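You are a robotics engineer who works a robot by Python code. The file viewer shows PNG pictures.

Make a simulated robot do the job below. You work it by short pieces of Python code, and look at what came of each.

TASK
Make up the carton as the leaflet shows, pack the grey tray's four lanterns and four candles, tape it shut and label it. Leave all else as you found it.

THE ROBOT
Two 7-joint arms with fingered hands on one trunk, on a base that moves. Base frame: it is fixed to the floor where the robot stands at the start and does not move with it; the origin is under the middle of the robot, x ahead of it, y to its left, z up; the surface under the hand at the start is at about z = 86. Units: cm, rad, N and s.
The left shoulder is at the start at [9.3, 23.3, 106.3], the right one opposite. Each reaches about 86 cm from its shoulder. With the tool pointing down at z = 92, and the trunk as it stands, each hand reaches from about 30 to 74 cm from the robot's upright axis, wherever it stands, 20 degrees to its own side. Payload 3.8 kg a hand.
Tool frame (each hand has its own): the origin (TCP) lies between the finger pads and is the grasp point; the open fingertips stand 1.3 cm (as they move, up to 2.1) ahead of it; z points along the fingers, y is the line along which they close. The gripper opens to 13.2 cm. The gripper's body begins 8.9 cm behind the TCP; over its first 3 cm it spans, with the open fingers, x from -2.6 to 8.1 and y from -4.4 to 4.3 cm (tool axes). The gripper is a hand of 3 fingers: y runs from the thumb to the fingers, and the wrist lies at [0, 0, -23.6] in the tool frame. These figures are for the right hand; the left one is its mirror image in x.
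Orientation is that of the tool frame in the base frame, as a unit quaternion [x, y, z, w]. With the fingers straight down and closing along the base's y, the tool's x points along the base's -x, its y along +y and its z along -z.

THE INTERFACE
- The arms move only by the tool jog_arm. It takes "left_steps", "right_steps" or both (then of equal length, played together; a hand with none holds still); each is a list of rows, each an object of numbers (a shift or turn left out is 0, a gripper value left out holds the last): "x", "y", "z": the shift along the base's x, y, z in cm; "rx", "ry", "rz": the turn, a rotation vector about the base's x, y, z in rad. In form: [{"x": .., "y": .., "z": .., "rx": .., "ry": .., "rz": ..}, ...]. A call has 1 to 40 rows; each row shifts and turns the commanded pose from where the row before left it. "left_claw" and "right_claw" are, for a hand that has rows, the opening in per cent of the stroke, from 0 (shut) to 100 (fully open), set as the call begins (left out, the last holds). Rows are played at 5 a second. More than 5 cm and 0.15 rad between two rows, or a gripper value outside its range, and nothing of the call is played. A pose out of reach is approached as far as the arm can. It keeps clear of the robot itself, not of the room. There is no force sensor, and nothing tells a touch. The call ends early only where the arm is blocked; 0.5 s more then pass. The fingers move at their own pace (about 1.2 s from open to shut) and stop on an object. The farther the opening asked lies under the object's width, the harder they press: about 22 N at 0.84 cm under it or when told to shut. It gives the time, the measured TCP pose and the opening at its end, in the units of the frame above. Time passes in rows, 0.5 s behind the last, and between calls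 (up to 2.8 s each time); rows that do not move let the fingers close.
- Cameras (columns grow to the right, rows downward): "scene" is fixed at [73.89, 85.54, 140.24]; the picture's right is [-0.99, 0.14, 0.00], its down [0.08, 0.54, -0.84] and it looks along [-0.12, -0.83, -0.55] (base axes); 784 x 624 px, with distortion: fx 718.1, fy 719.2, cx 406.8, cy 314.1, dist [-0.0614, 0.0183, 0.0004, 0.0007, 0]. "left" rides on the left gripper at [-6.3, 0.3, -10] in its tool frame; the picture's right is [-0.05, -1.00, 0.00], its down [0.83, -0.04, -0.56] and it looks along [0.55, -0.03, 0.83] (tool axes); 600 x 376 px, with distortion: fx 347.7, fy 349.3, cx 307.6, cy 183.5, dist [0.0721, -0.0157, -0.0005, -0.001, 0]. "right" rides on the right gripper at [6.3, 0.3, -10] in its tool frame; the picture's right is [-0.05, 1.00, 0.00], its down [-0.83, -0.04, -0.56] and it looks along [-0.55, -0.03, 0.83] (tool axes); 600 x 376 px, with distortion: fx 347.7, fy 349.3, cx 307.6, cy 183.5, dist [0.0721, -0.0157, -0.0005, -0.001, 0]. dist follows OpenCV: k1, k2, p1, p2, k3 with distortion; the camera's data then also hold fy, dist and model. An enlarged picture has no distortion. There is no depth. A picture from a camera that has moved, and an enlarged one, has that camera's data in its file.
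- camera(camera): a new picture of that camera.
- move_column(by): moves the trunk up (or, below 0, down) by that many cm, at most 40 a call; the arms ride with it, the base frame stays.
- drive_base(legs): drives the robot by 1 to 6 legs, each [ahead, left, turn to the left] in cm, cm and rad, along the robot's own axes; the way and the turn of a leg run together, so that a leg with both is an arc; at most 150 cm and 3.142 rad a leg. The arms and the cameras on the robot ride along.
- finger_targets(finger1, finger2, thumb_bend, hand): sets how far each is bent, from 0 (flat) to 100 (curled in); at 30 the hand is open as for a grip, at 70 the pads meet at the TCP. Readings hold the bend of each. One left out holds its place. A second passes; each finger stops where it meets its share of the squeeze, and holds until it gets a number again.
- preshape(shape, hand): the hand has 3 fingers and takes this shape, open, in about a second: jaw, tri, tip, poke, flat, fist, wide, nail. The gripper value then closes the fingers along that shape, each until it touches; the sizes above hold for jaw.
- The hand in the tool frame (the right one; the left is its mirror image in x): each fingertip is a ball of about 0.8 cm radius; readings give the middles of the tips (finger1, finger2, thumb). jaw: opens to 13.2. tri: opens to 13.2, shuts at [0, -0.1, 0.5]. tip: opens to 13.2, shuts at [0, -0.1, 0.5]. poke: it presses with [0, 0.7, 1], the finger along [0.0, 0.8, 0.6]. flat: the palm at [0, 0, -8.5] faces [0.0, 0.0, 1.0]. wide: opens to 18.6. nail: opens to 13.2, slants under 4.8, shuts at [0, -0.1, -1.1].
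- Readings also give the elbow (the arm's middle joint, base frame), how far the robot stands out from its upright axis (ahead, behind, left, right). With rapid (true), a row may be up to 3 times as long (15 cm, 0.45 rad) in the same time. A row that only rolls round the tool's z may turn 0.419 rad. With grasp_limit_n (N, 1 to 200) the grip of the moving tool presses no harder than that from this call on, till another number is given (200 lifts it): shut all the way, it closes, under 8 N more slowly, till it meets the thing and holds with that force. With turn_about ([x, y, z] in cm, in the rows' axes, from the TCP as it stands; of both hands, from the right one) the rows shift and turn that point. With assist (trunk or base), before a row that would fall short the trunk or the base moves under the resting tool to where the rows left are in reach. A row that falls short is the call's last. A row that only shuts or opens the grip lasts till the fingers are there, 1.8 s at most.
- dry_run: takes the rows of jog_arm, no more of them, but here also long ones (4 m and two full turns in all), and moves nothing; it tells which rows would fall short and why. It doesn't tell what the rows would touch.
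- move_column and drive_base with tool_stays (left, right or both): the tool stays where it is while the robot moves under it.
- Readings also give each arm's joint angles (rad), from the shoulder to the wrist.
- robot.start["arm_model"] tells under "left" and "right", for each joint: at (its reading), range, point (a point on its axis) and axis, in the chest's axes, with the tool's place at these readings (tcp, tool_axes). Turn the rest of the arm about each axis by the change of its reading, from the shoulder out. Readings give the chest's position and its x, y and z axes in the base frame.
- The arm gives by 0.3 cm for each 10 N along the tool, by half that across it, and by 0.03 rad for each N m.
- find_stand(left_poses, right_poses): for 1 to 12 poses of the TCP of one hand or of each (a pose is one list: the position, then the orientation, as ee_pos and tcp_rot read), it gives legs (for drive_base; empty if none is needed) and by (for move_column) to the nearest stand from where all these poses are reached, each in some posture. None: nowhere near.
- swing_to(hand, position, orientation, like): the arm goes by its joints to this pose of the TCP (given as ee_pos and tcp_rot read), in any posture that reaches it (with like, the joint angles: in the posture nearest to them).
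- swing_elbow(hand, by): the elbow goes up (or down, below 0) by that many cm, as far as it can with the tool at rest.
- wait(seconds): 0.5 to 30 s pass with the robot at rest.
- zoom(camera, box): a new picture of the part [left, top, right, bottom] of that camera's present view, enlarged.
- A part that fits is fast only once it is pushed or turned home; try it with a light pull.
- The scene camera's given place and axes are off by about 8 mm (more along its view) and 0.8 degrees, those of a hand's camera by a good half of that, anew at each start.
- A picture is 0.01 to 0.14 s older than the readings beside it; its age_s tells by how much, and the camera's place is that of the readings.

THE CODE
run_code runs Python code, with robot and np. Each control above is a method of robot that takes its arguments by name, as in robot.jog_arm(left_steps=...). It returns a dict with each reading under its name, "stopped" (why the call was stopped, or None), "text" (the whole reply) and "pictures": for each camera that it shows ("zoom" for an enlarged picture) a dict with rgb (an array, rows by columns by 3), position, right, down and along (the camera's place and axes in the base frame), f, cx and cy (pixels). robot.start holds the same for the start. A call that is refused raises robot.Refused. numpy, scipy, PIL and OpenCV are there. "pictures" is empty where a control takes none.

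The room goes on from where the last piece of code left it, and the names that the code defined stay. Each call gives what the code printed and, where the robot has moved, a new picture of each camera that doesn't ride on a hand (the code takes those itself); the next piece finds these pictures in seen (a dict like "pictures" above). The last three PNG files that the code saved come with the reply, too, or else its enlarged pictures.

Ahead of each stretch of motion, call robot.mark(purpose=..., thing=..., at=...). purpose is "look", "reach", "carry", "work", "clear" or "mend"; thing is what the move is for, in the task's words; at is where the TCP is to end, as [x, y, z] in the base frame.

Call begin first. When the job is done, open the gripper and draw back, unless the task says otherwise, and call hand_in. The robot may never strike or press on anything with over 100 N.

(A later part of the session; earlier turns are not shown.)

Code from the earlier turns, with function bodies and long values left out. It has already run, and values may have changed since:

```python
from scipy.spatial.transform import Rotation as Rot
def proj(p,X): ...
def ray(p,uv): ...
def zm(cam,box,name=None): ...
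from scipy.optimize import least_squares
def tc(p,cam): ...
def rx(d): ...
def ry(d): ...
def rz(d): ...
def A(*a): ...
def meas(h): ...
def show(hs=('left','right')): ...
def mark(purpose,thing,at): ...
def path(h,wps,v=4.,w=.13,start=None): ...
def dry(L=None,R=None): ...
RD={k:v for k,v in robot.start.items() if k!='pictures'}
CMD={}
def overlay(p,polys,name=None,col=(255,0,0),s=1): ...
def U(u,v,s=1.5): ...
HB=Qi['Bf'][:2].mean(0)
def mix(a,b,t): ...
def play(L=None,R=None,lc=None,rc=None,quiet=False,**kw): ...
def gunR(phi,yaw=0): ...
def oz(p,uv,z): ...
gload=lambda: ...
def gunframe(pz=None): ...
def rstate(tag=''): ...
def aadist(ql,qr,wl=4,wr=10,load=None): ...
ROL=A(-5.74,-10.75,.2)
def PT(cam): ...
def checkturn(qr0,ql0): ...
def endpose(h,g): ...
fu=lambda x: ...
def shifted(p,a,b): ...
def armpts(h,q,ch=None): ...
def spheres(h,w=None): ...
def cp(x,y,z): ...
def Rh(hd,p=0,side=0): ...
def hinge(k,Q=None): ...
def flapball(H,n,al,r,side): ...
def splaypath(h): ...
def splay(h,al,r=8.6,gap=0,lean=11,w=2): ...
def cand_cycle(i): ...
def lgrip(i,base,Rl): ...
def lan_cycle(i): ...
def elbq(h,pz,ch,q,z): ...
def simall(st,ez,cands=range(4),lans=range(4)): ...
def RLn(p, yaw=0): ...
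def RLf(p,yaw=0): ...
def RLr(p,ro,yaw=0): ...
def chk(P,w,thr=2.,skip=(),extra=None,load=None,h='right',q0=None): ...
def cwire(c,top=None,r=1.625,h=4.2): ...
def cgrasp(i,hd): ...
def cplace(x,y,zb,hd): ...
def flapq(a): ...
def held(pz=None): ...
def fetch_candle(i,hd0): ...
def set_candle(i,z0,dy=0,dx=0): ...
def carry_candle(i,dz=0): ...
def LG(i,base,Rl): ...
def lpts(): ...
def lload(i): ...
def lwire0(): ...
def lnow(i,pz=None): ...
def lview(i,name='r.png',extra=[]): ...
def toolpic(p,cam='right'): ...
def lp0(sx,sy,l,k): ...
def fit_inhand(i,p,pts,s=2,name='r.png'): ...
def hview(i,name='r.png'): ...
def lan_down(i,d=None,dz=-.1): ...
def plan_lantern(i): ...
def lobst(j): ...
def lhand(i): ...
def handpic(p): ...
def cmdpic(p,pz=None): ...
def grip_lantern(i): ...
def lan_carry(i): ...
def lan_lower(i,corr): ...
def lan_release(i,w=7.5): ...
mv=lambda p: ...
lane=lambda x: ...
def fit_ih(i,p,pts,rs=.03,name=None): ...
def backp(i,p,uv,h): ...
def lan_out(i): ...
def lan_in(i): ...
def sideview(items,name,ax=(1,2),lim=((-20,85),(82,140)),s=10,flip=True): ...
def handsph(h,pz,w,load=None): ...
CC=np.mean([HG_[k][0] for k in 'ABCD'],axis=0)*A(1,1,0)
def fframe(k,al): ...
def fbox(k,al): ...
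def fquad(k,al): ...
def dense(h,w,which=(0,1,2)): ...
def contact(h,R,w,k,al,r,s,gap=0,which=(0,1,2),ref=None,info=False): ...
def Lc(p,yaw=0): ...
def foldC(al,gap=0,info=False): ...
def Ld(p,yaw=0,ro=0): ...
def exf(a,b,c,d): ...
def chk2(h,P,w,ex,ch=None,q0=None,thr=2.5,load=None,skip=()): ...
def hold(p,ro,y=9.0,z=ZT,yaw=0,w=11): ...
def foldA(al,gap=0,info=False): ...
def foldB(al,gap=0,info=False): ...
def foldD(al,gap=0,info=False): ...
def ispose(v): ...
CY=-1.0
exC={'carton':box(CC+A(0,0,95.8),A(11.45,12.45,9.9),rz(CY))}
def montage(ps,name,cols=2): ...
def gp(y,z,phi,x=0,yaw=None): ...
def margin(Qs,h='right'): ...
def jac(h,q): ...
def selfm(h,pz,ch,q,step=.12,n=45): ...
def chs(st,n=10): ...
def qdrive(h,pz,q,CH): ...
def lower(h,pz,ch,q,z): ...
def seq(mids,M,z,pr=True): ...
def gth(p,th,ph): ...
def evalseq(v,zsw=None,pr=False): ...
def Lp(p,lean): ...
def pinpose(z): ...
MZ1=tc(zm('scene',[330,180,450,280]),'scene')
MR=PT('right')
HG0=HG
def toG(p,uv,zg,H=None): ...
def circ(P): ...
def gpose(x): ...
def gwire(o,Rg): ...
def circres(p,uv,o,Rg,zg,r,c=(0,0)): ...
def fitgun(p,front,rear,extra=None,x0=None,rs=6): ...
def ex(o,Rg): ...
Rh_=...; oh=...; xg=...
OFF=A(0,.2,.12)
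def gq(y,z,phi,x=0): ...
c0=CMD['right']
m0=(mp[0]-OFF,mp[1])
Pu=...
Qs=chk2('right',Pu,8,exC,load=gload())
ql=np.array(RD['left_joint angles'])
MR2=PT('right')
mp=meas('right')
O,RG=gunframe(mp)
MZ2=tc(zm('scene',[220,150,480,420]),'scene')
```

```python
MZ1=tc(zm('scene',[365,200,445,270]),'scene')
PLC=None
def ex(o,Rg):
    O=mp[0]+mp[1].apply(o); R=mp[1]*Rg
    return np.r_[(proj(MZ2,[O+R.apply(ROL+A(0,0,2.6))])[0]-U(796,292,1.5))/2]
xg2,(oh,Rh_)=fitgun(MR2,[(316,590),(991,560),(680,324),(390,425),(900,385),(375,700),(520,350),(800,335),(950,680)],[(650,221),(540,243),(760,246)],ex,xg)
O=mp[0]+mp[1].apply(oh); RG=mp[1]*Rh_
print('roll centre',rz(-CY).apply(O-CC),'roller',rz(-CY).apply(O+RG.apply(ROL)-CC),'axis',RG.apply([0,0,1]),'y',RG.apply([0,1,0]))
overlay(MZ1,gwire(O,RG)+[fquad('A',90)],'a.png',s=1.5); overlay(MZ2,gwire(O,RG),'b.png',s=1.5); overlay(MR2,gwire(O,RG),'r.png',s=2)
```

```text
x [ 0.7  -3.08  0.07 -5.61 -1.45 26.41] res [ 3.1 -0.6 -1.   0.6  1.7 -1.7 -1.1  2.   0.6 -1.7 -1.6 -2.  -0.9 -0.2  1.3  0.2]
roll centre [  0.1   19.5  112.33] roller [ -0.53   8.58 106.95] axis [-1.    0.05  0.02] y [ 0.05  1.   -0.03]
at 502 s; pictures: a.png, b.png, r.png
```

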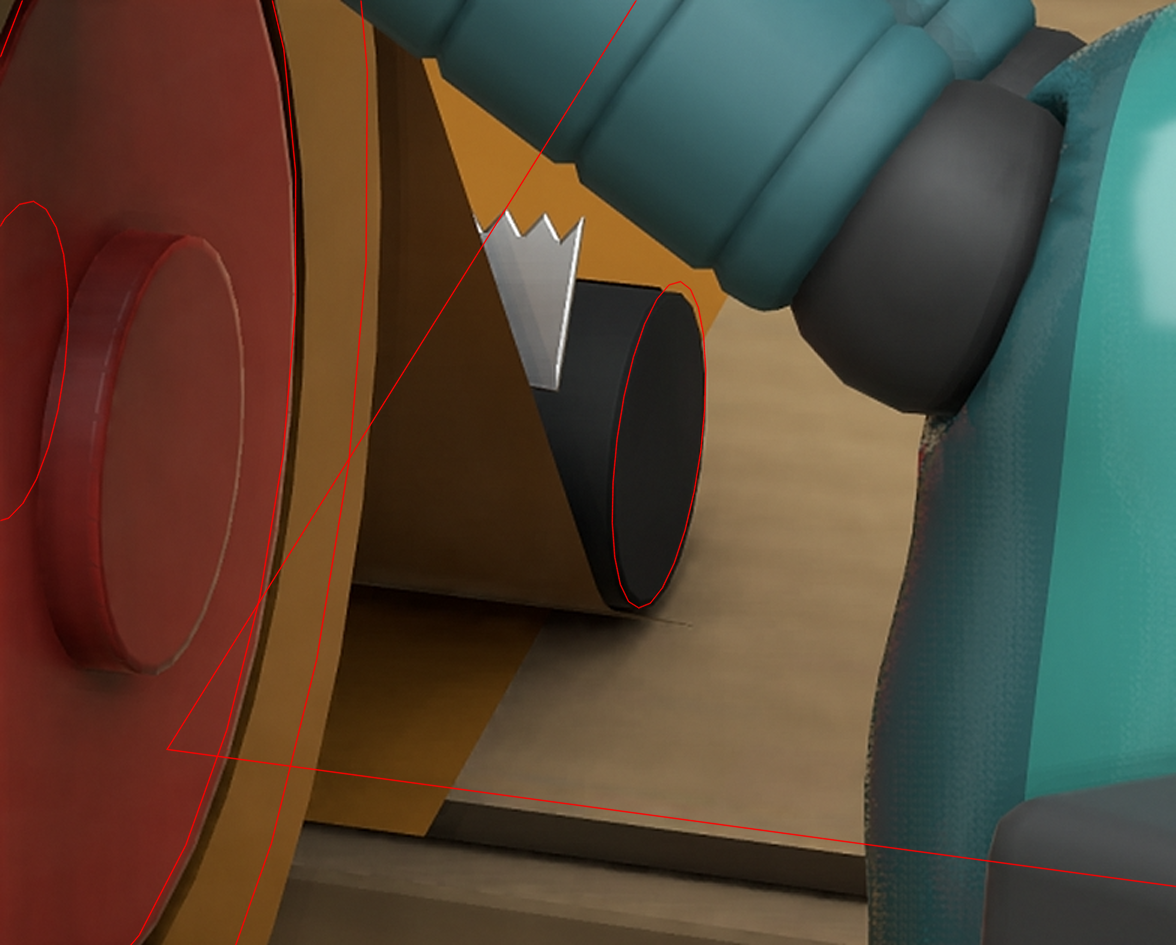

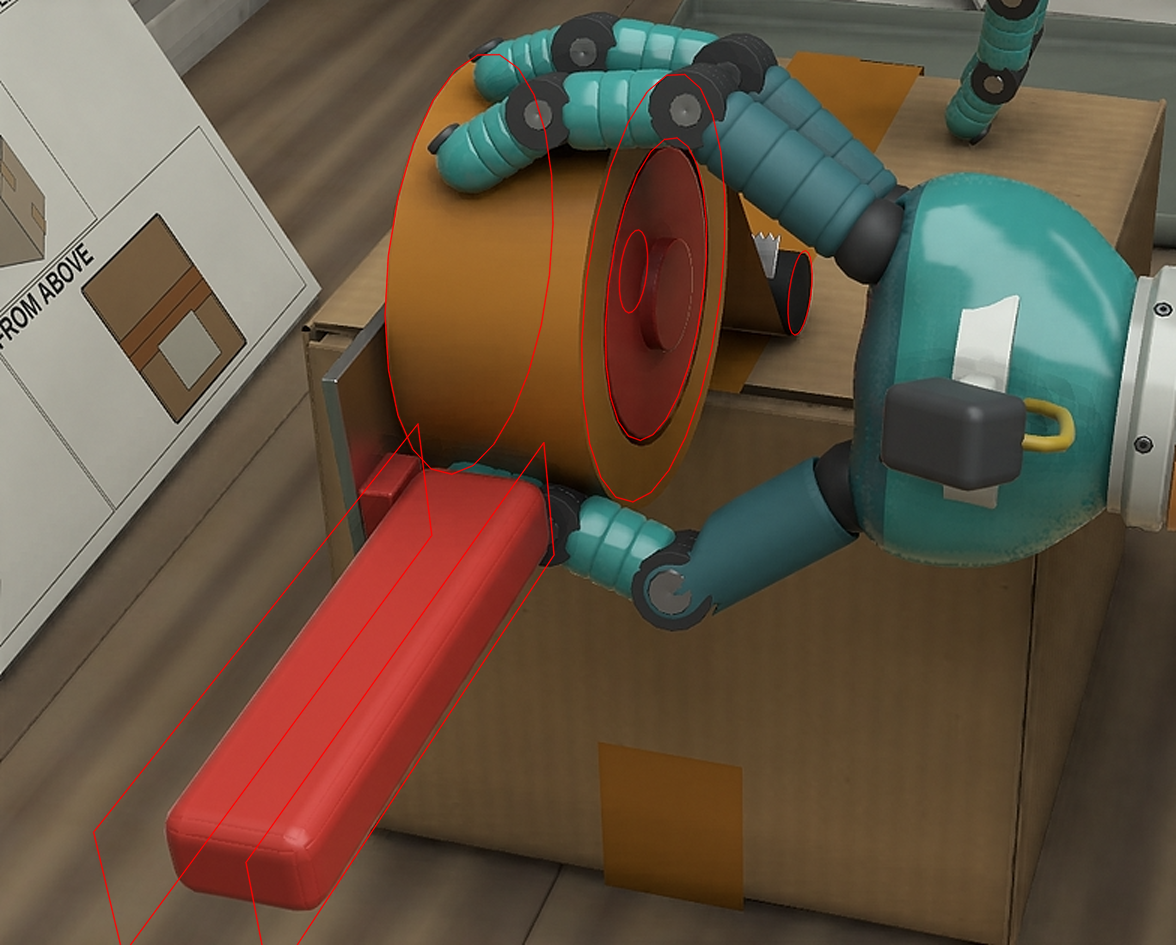

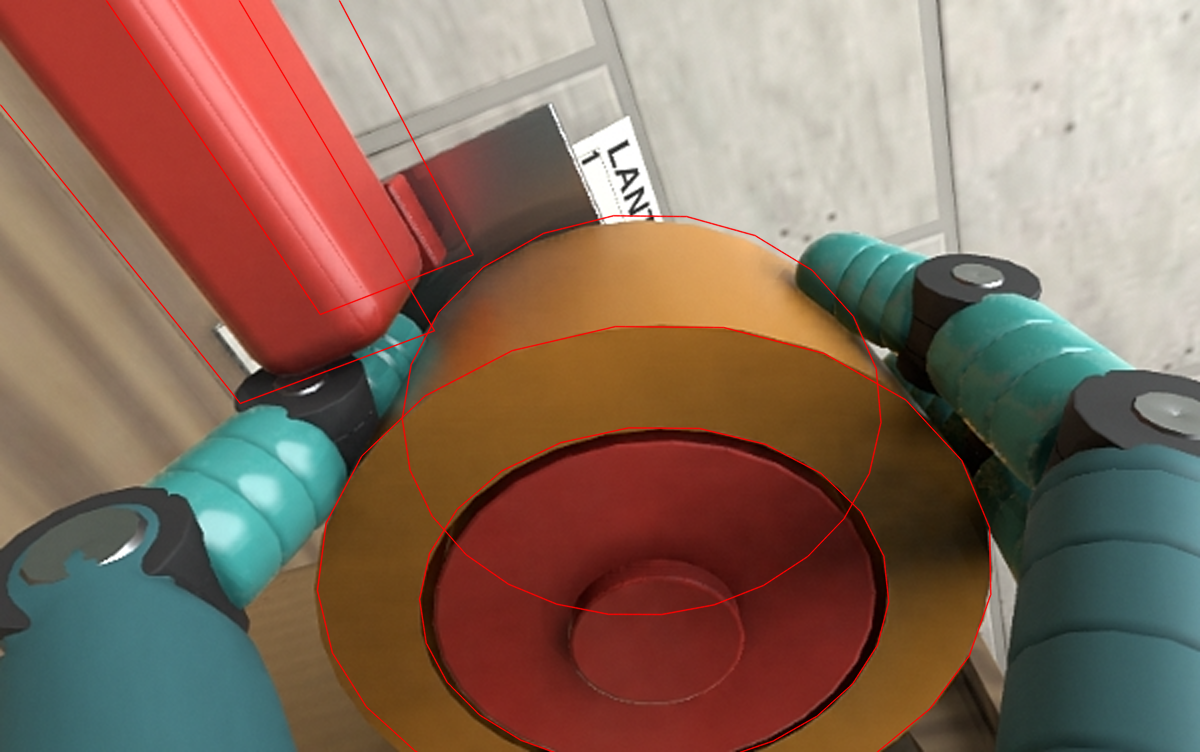

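```python
for uv in[(545,618),(445,800),(865,857)]: print(rz(-CY).apply(oz(MZ1,U(*uv,1.5),105.7)-CC).round(2))
HG=(Rh_.inv().apply(-oh),Rh_.inv())
OFF=mp[0]-CMD['right'][0]; print('OFF',OFF)
OFF=A(.05,.2,.2)
T4=[(8.7,107.05,5,-.4),(8.9,107.05,12,-.3),(9.2,107.0,19,-.2),(9.7,106.9,26,-.1),(10.5,106.75,31,0),(11.3,106.72,33,0),(12.0,106.72,33,0),(12.5,106.68,32,0)]
P4=[gq(*k) for k in T4]; Qs=chk2('right',P4,8,exC,load=gload()); ql=np.array(RD['left_joint angles']); print('arms',min(aadist(ql,b,11,8,load=gload()) for b in Qs))
mark('mend','tape gun: round the second corner',P4[-1][0])
ok=play(R=P4,quiet=True); e1=rstate('edge')
def glook(box=[340,195,450,290]):
    global MR3,mp,MZ1
    MR3=PT('right'); mp=meas('right'); O,RG=gunframe(mp); MZ1=tc(zm('scene',box),'scene'); overlay(MZ1,gwire(O,RG),'a.png',s=1.5); overlay(MR3,gwire(O,RG),'r.png',s=2)
glook()
```

```text
[ -2.39   9.24 105.7 ]
[ -2.43  12.17 105.7 ]
[ -5.62  12.15 105.7 ]
OFF [0.14 0.14 0.36]
r 8 e0.00 dq 0.07 q2 0.09..0.16 q4 1.73..1.81 |q5| 0.53 |q6| 1.67 |q7| 2.03 elb [ 33.  28. 106.] {'carton': (-0.6, 7, 74)}
arms 4.0
edge roller(carton) [  0.04  12.45 106.56] err [0.09 0.15 0.08] rerr [0.23 0.56 0.19] w 5.53 | left err [0.05 0.2  0.3 ]
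at 505 s; pictures: scene, a.png, r.png
```

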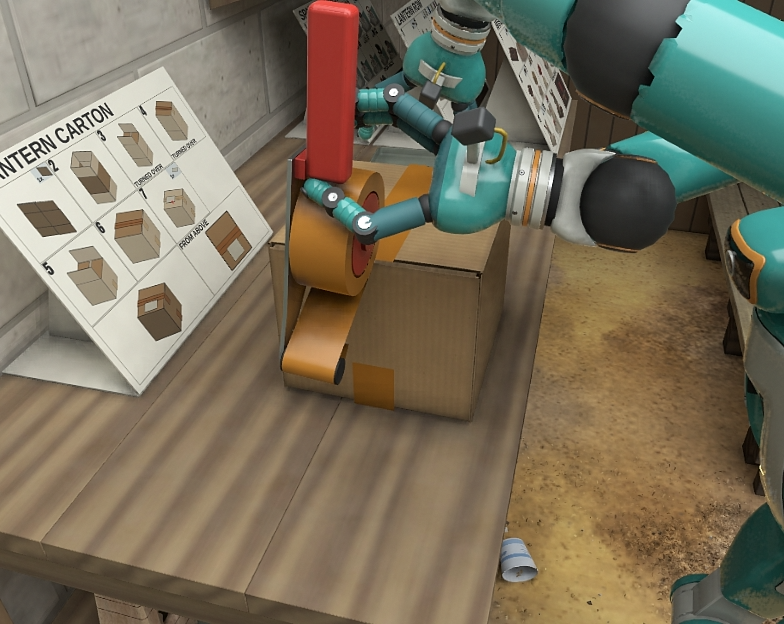

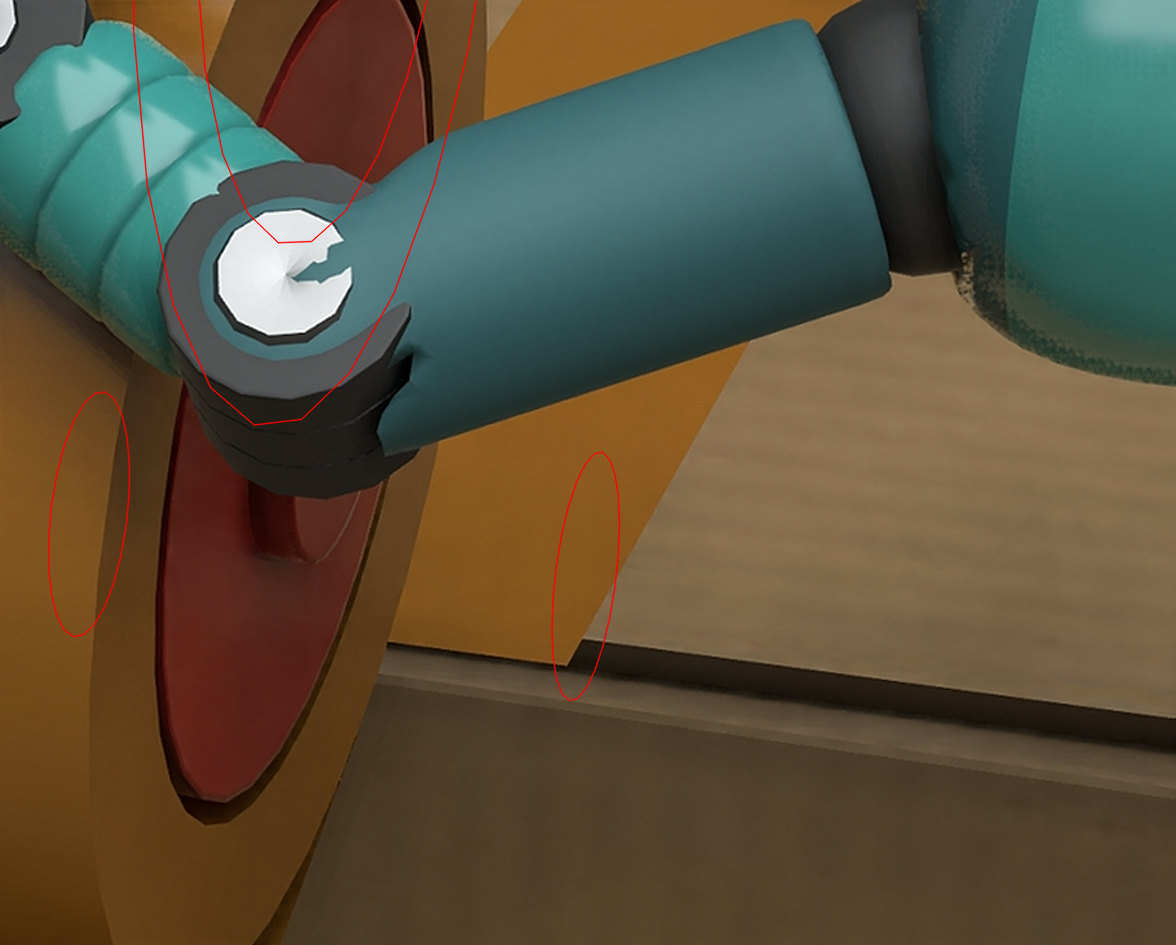

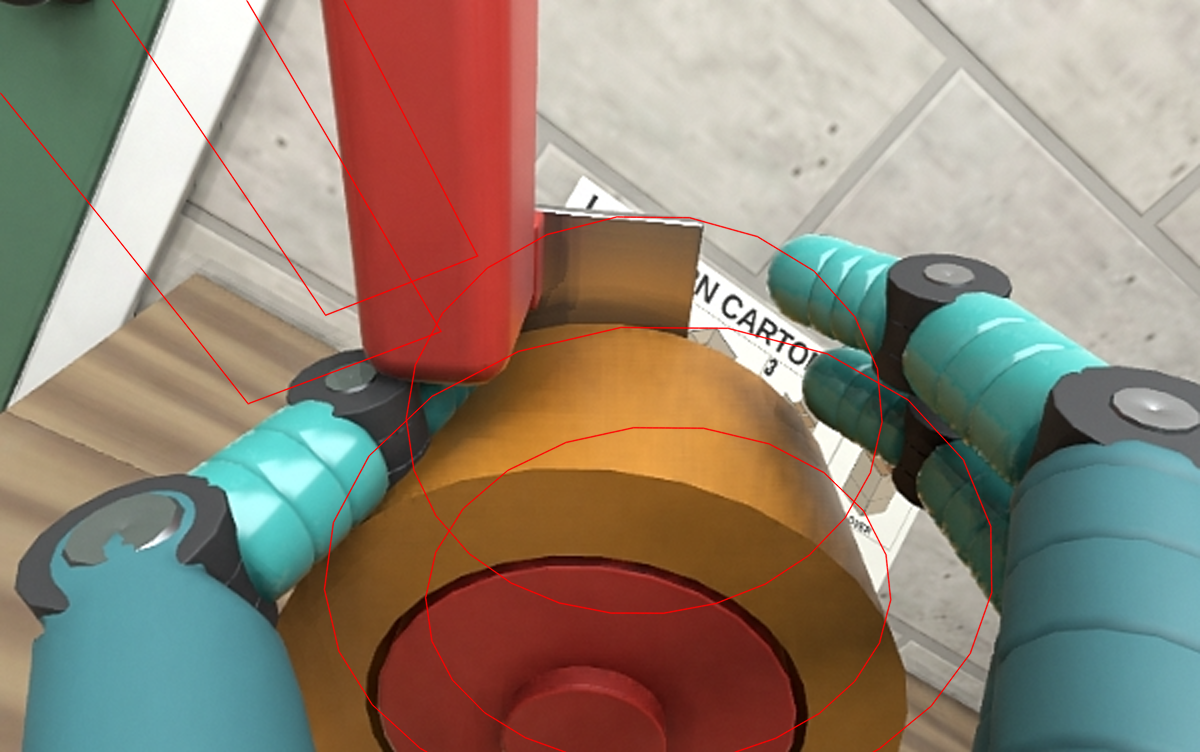

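```python
r=robot.camera(camera='right'); print({k:v for k,v in r.items() if k not in('pictures','text')}); print(r['text'][:1500])
MR4=PT('right'); MS=PT('scene'); MZ2=tc(zm('scene',[220,0,520,420]),'scene'); ML=PT('left')
overlay(MR4,[],'r.png',s=2); overlay(MZ2,[],'b.png',s=1.5); overlay(ML,[],'l.png',s=2)
```

```text
{'stopped': None, 'taken': ''}
taken
at 505 s; pictures: r.png, b.png, l.png
```

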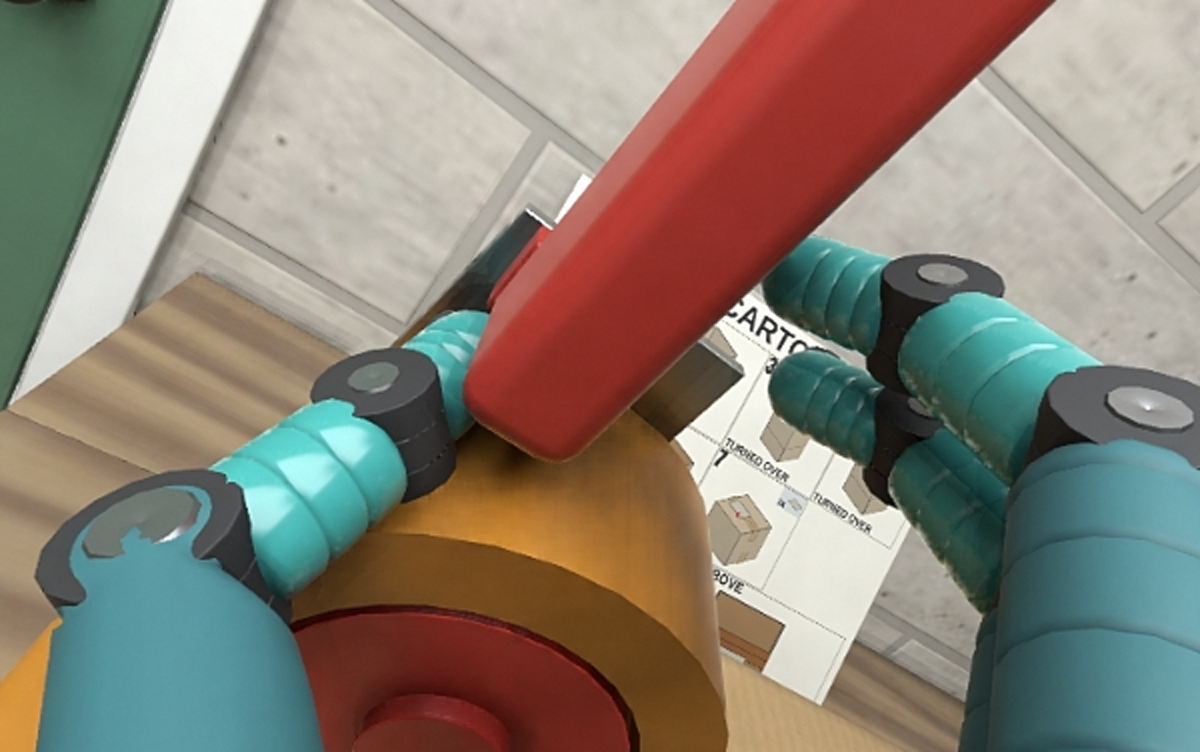

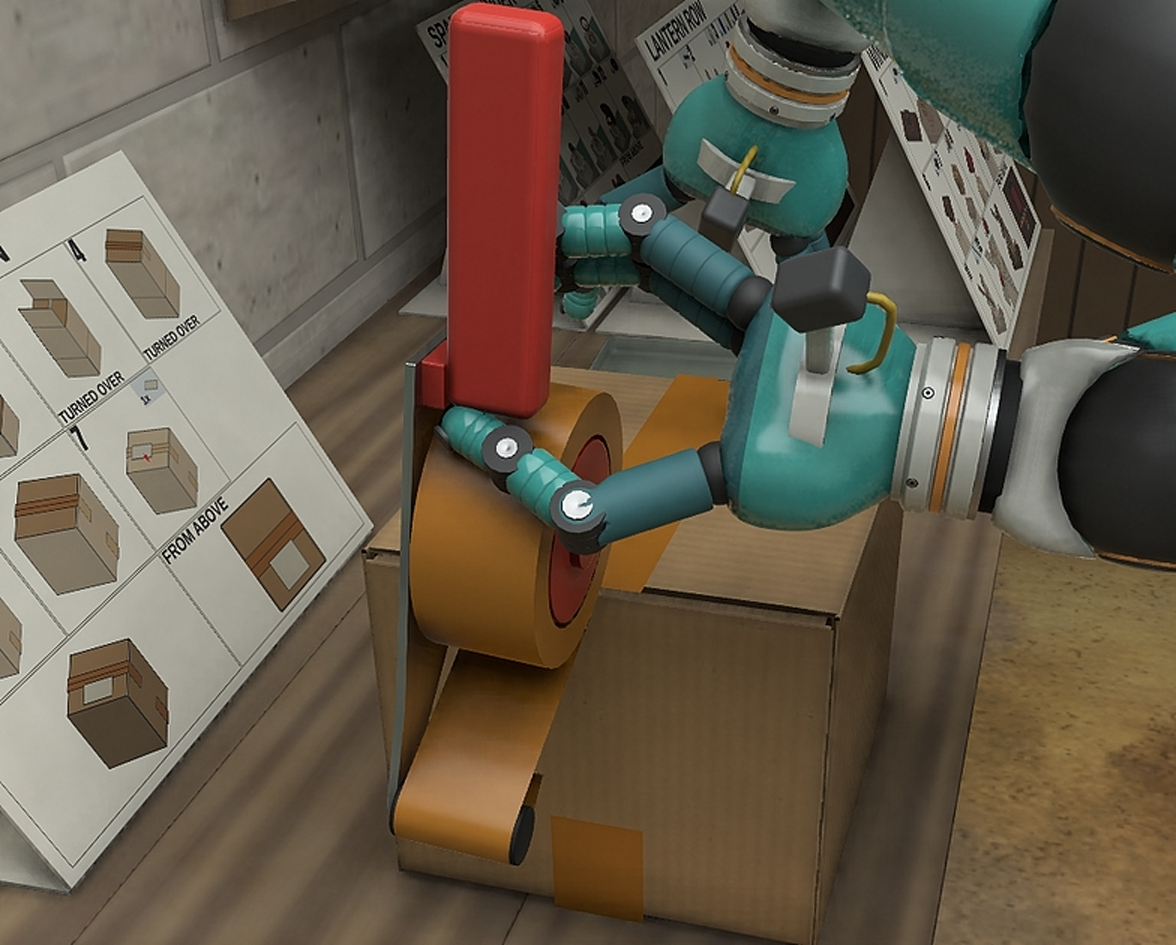

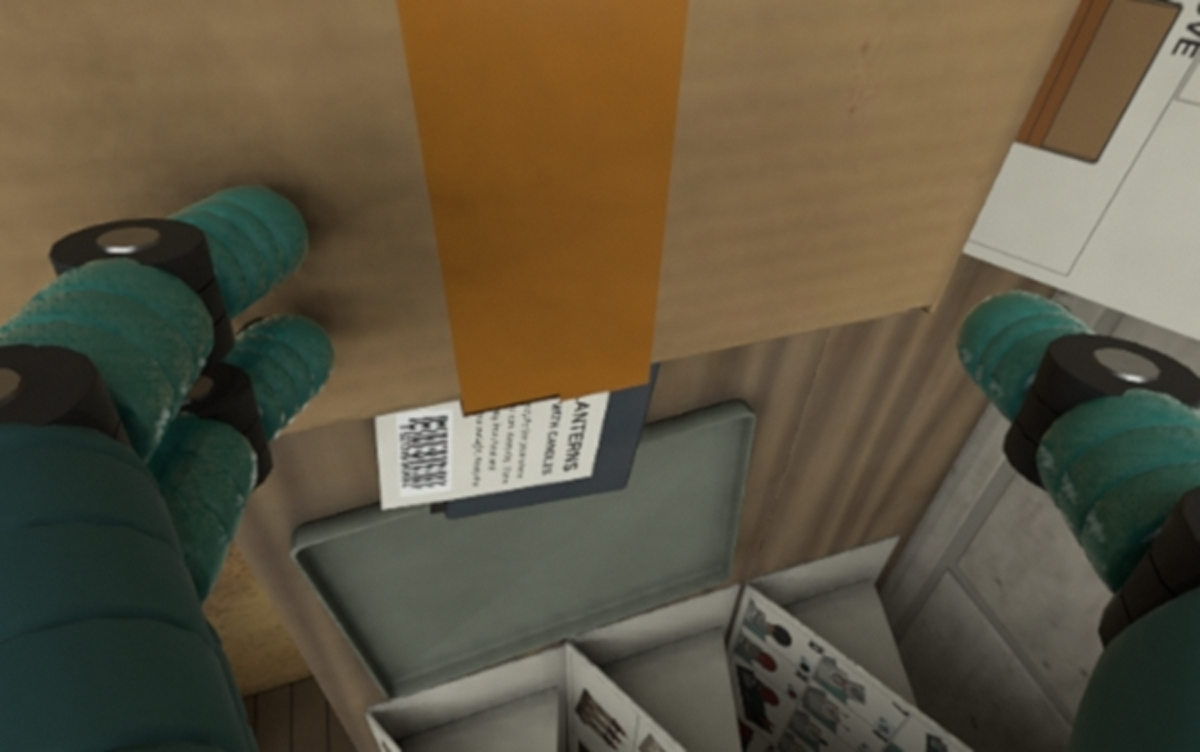

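```python
MR5=PT('right'); MS5=PT('scene'); montage([MR4,MR5],'a.png'); montage([MS,MS5],'b.png')
print(np.abs(MR5['rgb'].astype(int)-MR4['rgb']).mean(), MR4.get('age_s'),MR5.get('age_s'))
```

```text
5.896210106382979 0.087 0.087
at 505 s; pictures: a.png, b.png
```

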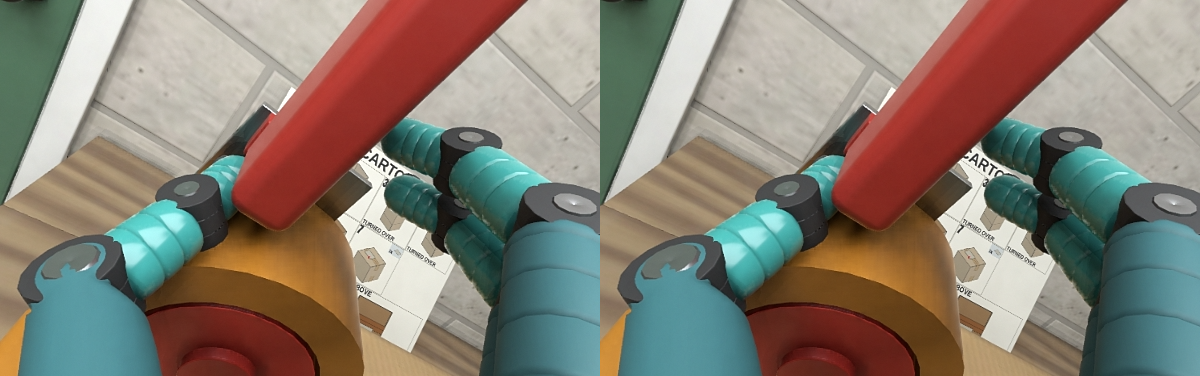

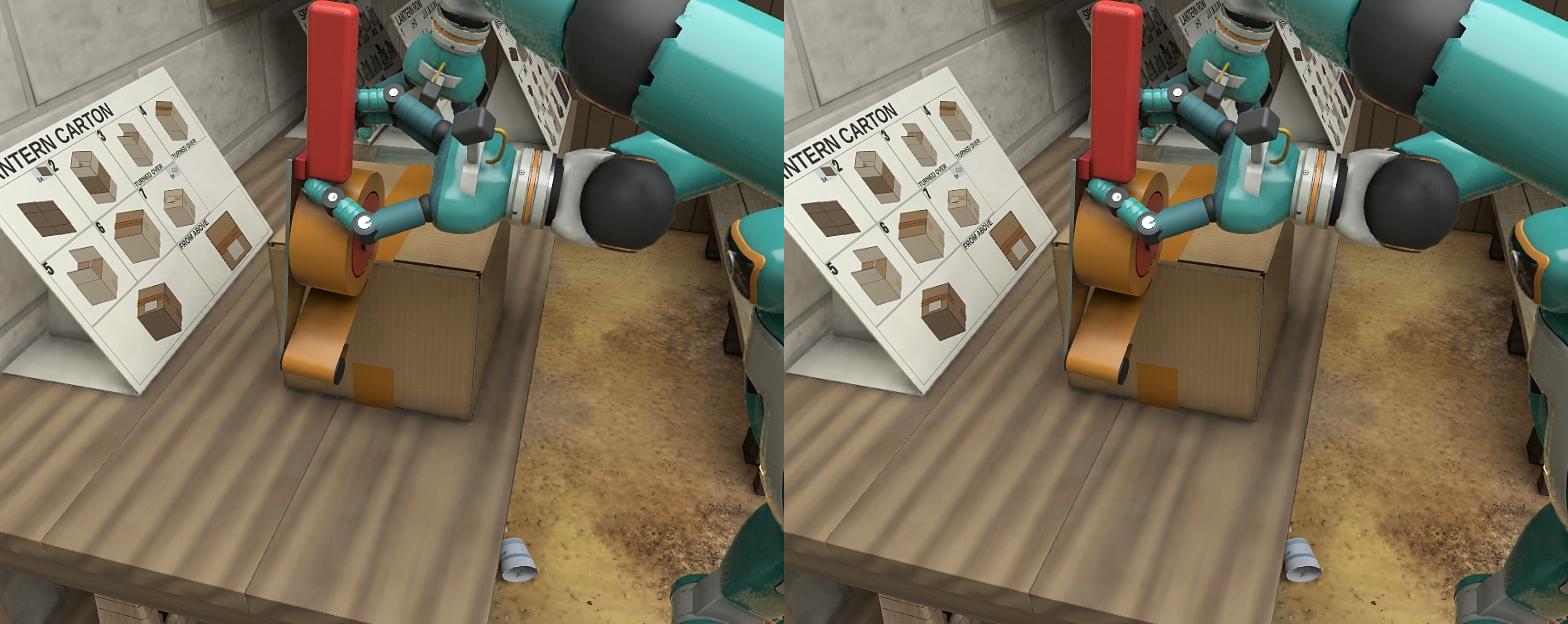

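```python
r=robot.dry_run(right_steps=[{'x':0.}]); print(r['text']); print({k:v for k,v in r.items() if k not in('pictures','text')})
mp=meas('right'); print(mp[0],RD['right_fingertips'])
MZ2=tc(zm('scene',[250,0,450,400]),'scene'); MZ3=tc(zm('scene',[270,130,400,260]),'scene'); MZ4=tc(zm('scene',[260,280,390,400]),'scene')
overlay(MZ2,[],'b.png',s=1.5); overlay(MZ3,[],'a.png',s=1.5); overlay(MZ4,[],'c.png',s=1.5)
```

```text
every row is in reach
right fingertips at the last pose, as now bent (base frame): [[72.0, 29.6, 122.5], [71.7, 28.2, 120.6], [73.6, 33.2, 117.7]]
{'stopped': None, 'every row is in reach': '', 'right fingertips at the last pose, as now bent (base frame)': [[72.0, 29.6, 122.5], [71.7, 28.2, 120.6], [73.6, 33.2, 117.7]]}
[ 55.45  56.19 119.48] [[1.18, 3.2, 0.41], [-1.22, 4.13, 0.46], [0.0, -3.42, 0.34]]
at 505 s; pictures: scene, b.png, a.png, c.png
```

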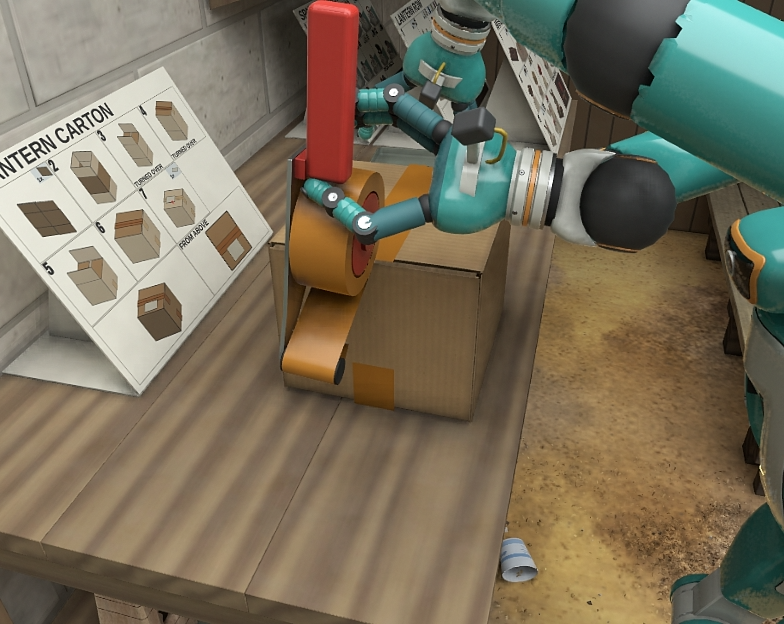

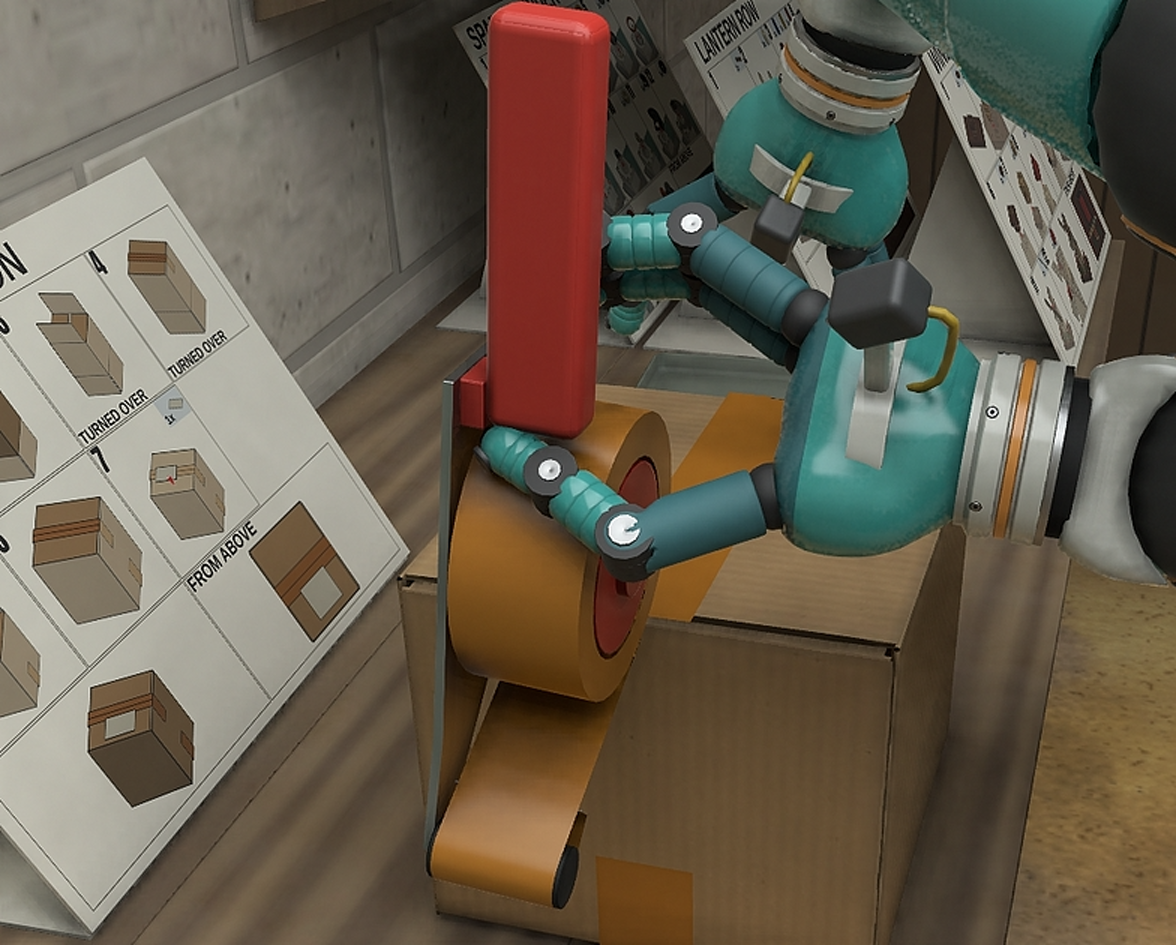

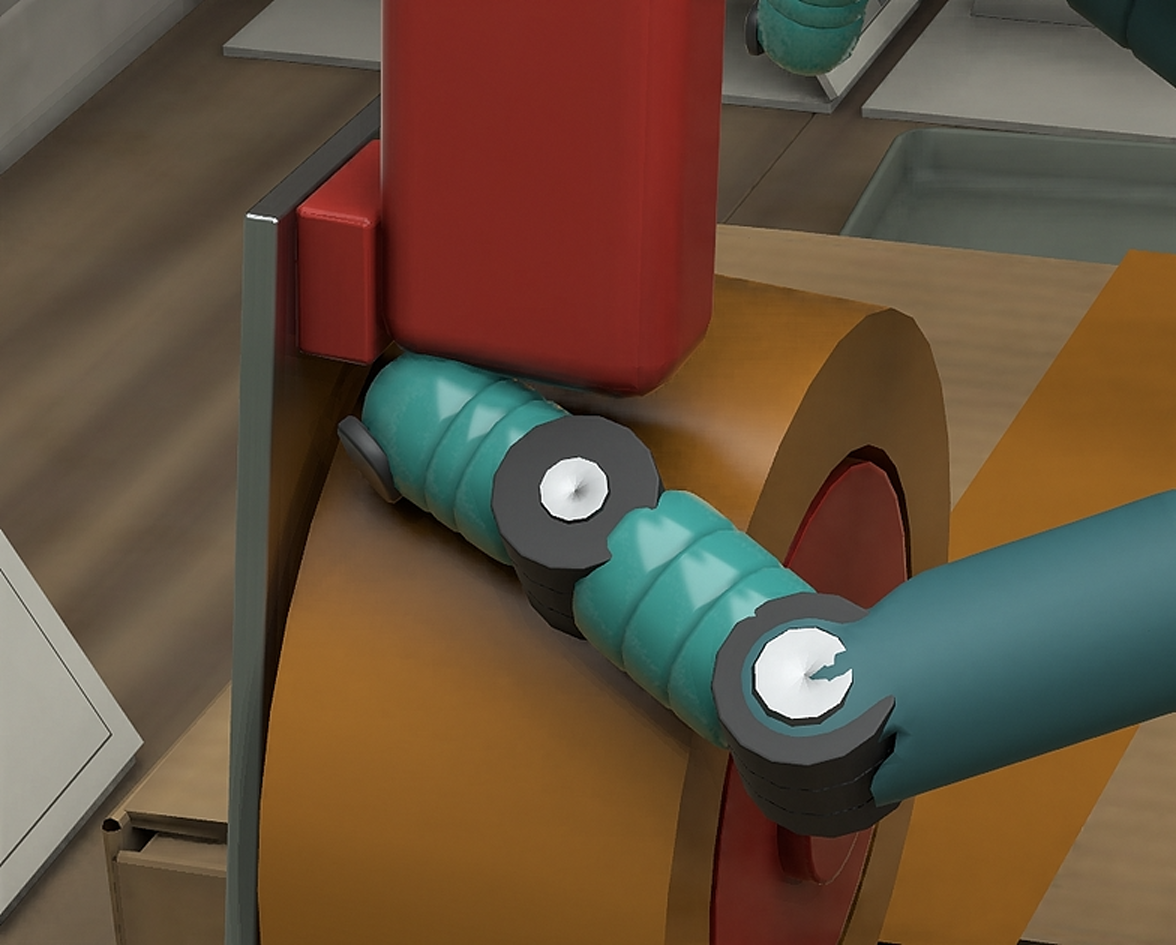

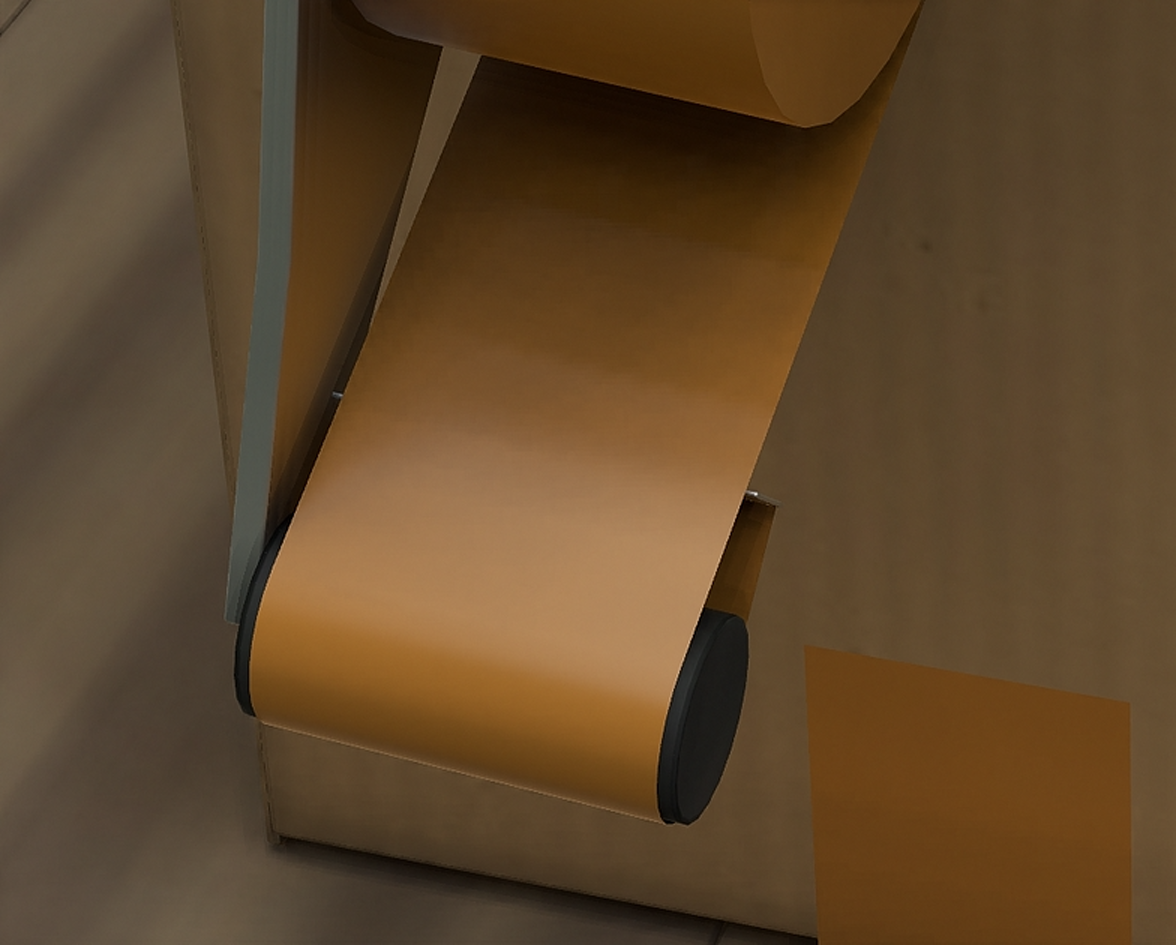

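```python
lq=CMD['left']
PLu=[(lq[0]+A(-.3,0,2.5),lq[1]),(lq[0]+A(-1,.5,6.5),lq[1]),(lq[0]+A(-2,1.2,10.8),lq[1])]
Ql=chk2('left',PLu,11,exC); qr=np.array(RD['right_joint angles']); print([aadist(a,qr,11,5) for a in Ql])
mark('mend','tape gun',A(55,58,128))
ok=play(L=PLu); show(['right']); print(RD['right_fingertips'],RD['right_bend'])
MR6=PT('right'); overlay(MR6,[],'r.png',s=2); MZ2=tc(zm('scene',[220,0,480,400]),'scene'); overlay(MZ2,[],'b.png',s=1.5)
```

```text
l 3 e0.00 dq 0.07 q2 0.22..0.27 q4 0.93..0.96 |q5| 1.41 |q6| 1.44 |q7| 1.16 elb [ 31.  59. 135.] {'carton': (2.1, 0, 20)}
[4.6, 6.4, 8.4]
t 505.7 stopped None stand [ 1.2  45.06 -0.  ]
left [ 52.88  29.2  119.72] err [0.2  0.19 0.01] rerr [-0.04 -0.24 -0.67] w 11.1 q [ 2.21  0.28 -1.37  0.94 -1.34  1.43  1.1 ] elb [ 30.99  59.24 135.34]
t 505.7 stopped None stand [ 1.2  45.06 -0.  ]
right [ 55.34  56.22 119.44] err [0.09 0.13 0.07] rerr [0.42 0.19 0.26] w 2.06 q [ 1.31  0.1  -0.96  1.75 -0.51 -1.64  2.04] elb [ 32.79  28.06 106.79]
[[1.26, 1.8, 0.4], [-1.25, 0.74, 0.05], [-0.07, -1.37, 0.12]] [64.0, 72.0, 64.0]
at 506 s; pictures: scene, r.png, b.png
```

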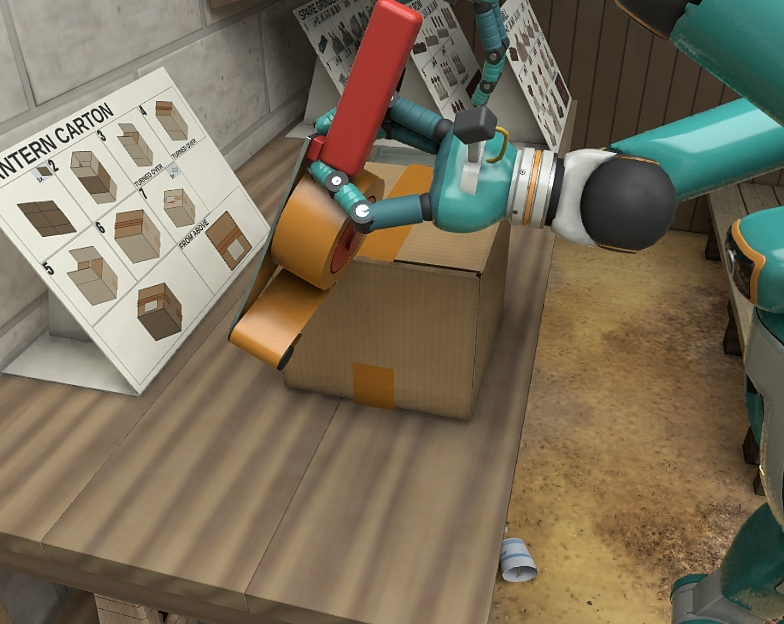

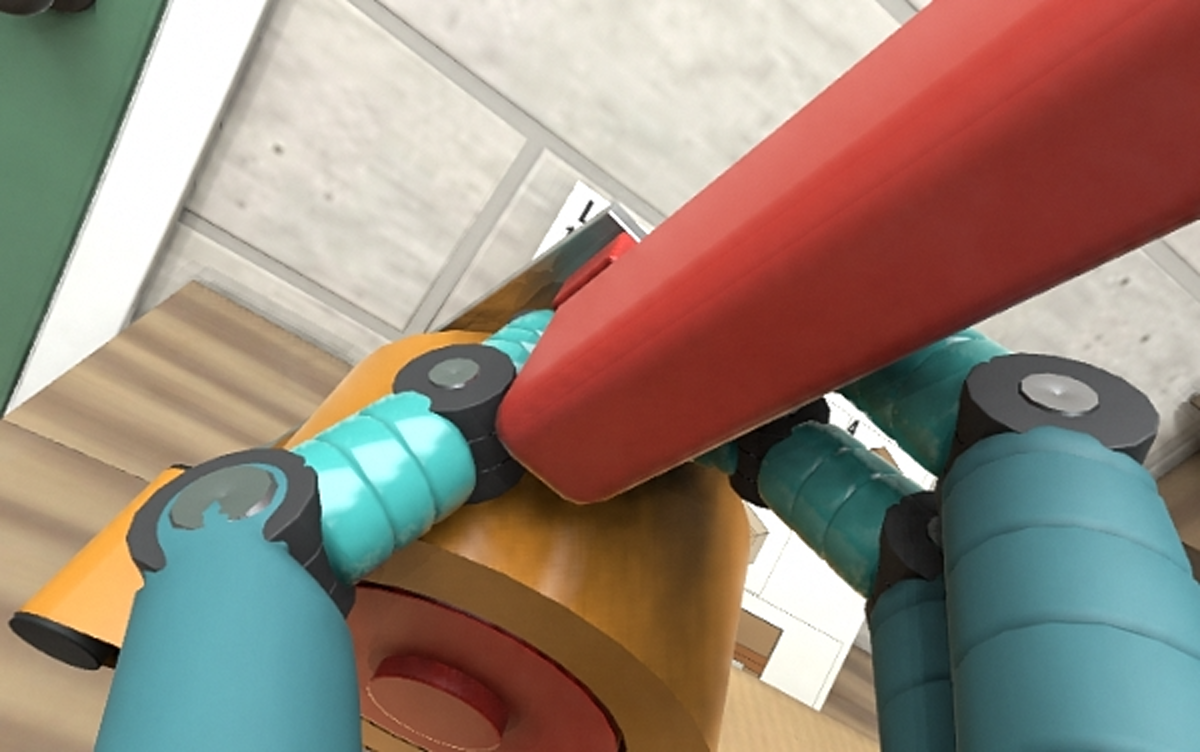

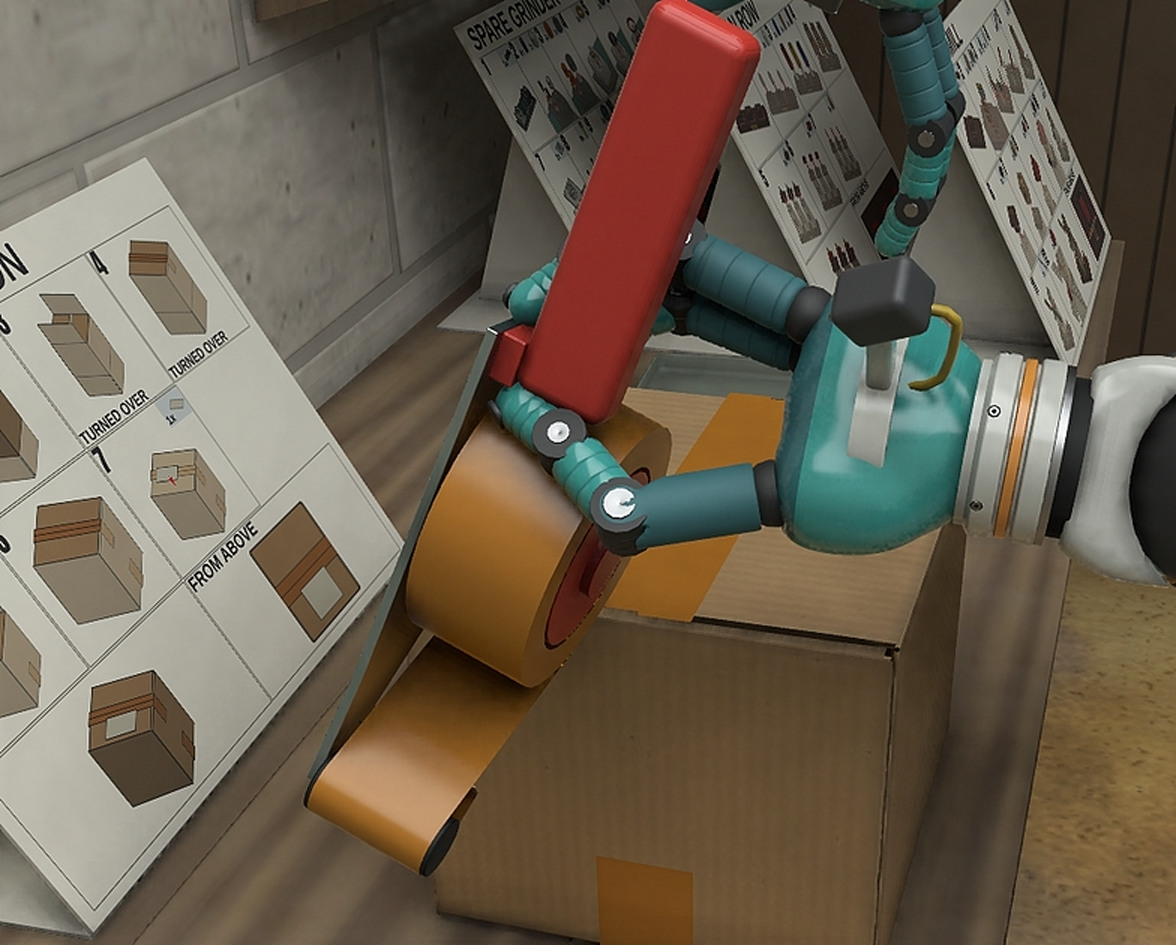

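```python
mp=meas('right')
def fitw(obs,O0,R0):
    def pose(x): return O0+x[:3],Rot.from_rotvec(x[3:])*R0
    def r(x):
        O,R=pose(x); out=[]
        for o in obs:
            if o[0]=='pt': 
                _,p,g,uv=o; a,v=ray(p,uv); v=np.array(v).reshape(3); v=v/np.linalg.norm(v); d=O+R.apply(g)-a; d=d-v*(d@v); out+=[d@p['right']/.08,d@p['down']/.08]
            else:
                _,p,(zg,rr),uv=o; a,v=ray(p,uv); v=np.array(v).reshape(3); v=v/np.linalg.norm(v); t=np.linspace(0,2*np.pi,720); C=O+R.apply(np.c_[rr*np.cos(t),rr*np.sin(t),zg+0*t])-a
                out.append(np.linalg.norm(C-np.outer(C@v,v),axis=1).min()/.08)
        return np.array(out)
    s=least_squares(r,np.zeros(6),loss='soft_l1',diff_step=None,x_scale=[1,1,1,.1,.1,.1]); O,R=pose(s.x); print('res',s.fun.round(1)); return O,R
RE=ROL+A(0,0,2.6)
obs=[('pt',MR6,RE,U(57,641,2)),('pt',MZ2,RE,U(441,846,1.5))]+[('c',MR6,(2.45,5.44),U(*u,2)) for u in[(420,541),(520,577),(620,650),(690,730)]]+[('c',MR6,(2.45,3.81),U(*u,2)) for u in[(365,582),(480,608),(580,680),(625,745)]]+[('c',MZ2,(2.45,5.44),U(*u,1.5)) for u in[(523,672),(533,687),(545,590),(670,432),(662,420)]]+[('c',MZ2,(2.45,3.81),U(*u,1.5)) for u in[(550,648),(645,467),(546,625)]]+[('c',MZ2,(-2.45,5.44),U(*u,1.5)) for u in[(407,590),(415,618),(425,515)]]
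O,RG=fitw(obs,A(57,56,113),ry(-18)*gunR(110))
print(O,RG.apply([0,1,0]),RG.apply([0,0,1]),'roller',O+RG.apply(ROL))
def gwire(o,Rg):
    a=np.linspace(0,2*np.pi,25)[:-1]; cir=np.c_[np.cos(a),np.sin(a),0*a]
    L=[o+Rg.apply(c_+cir*r+A(0,0,z)) for c_,r,zs_ in((ROL,1.24,(-2.6,2.6)),(A(0,0,0),5.44,(-2.45,2.45)),(A(0,0,0),3.81,(2.45,))) for z in zs_]
    for z in HB[4:]: L.append(o+Rg.apply([[HB[0],HB[2],z],[HB[1],HB[2],z],[HB[1],HB[3],z],[HB[0],HB[3],z]]))
    return L
HB=[-3.9,-1.5,6.3,18.9,-1.5,1.5]
overlay(MZ2,gwire(O,RG),'b.png',s=1.5); overlay(MR6,gwire(O,RG),'r.png',s=2)
```

```text
res [-2.2  0.7  0.6  0.1  0.2  1.2  0.2  1.3  0.4  2.2  1.   0.2  1.3  1.2  1.7  1.5  1.8  0.8  1.2  0.5  1.2  0.6  0.9]
[ 56.08  54.82 112.94] [-0.36 -0.17  0.92] [-0.93  0.15 -0.34] roller [ 60.26  62.26 104.23]
at 506 s; pictures: b.png, r.png
```

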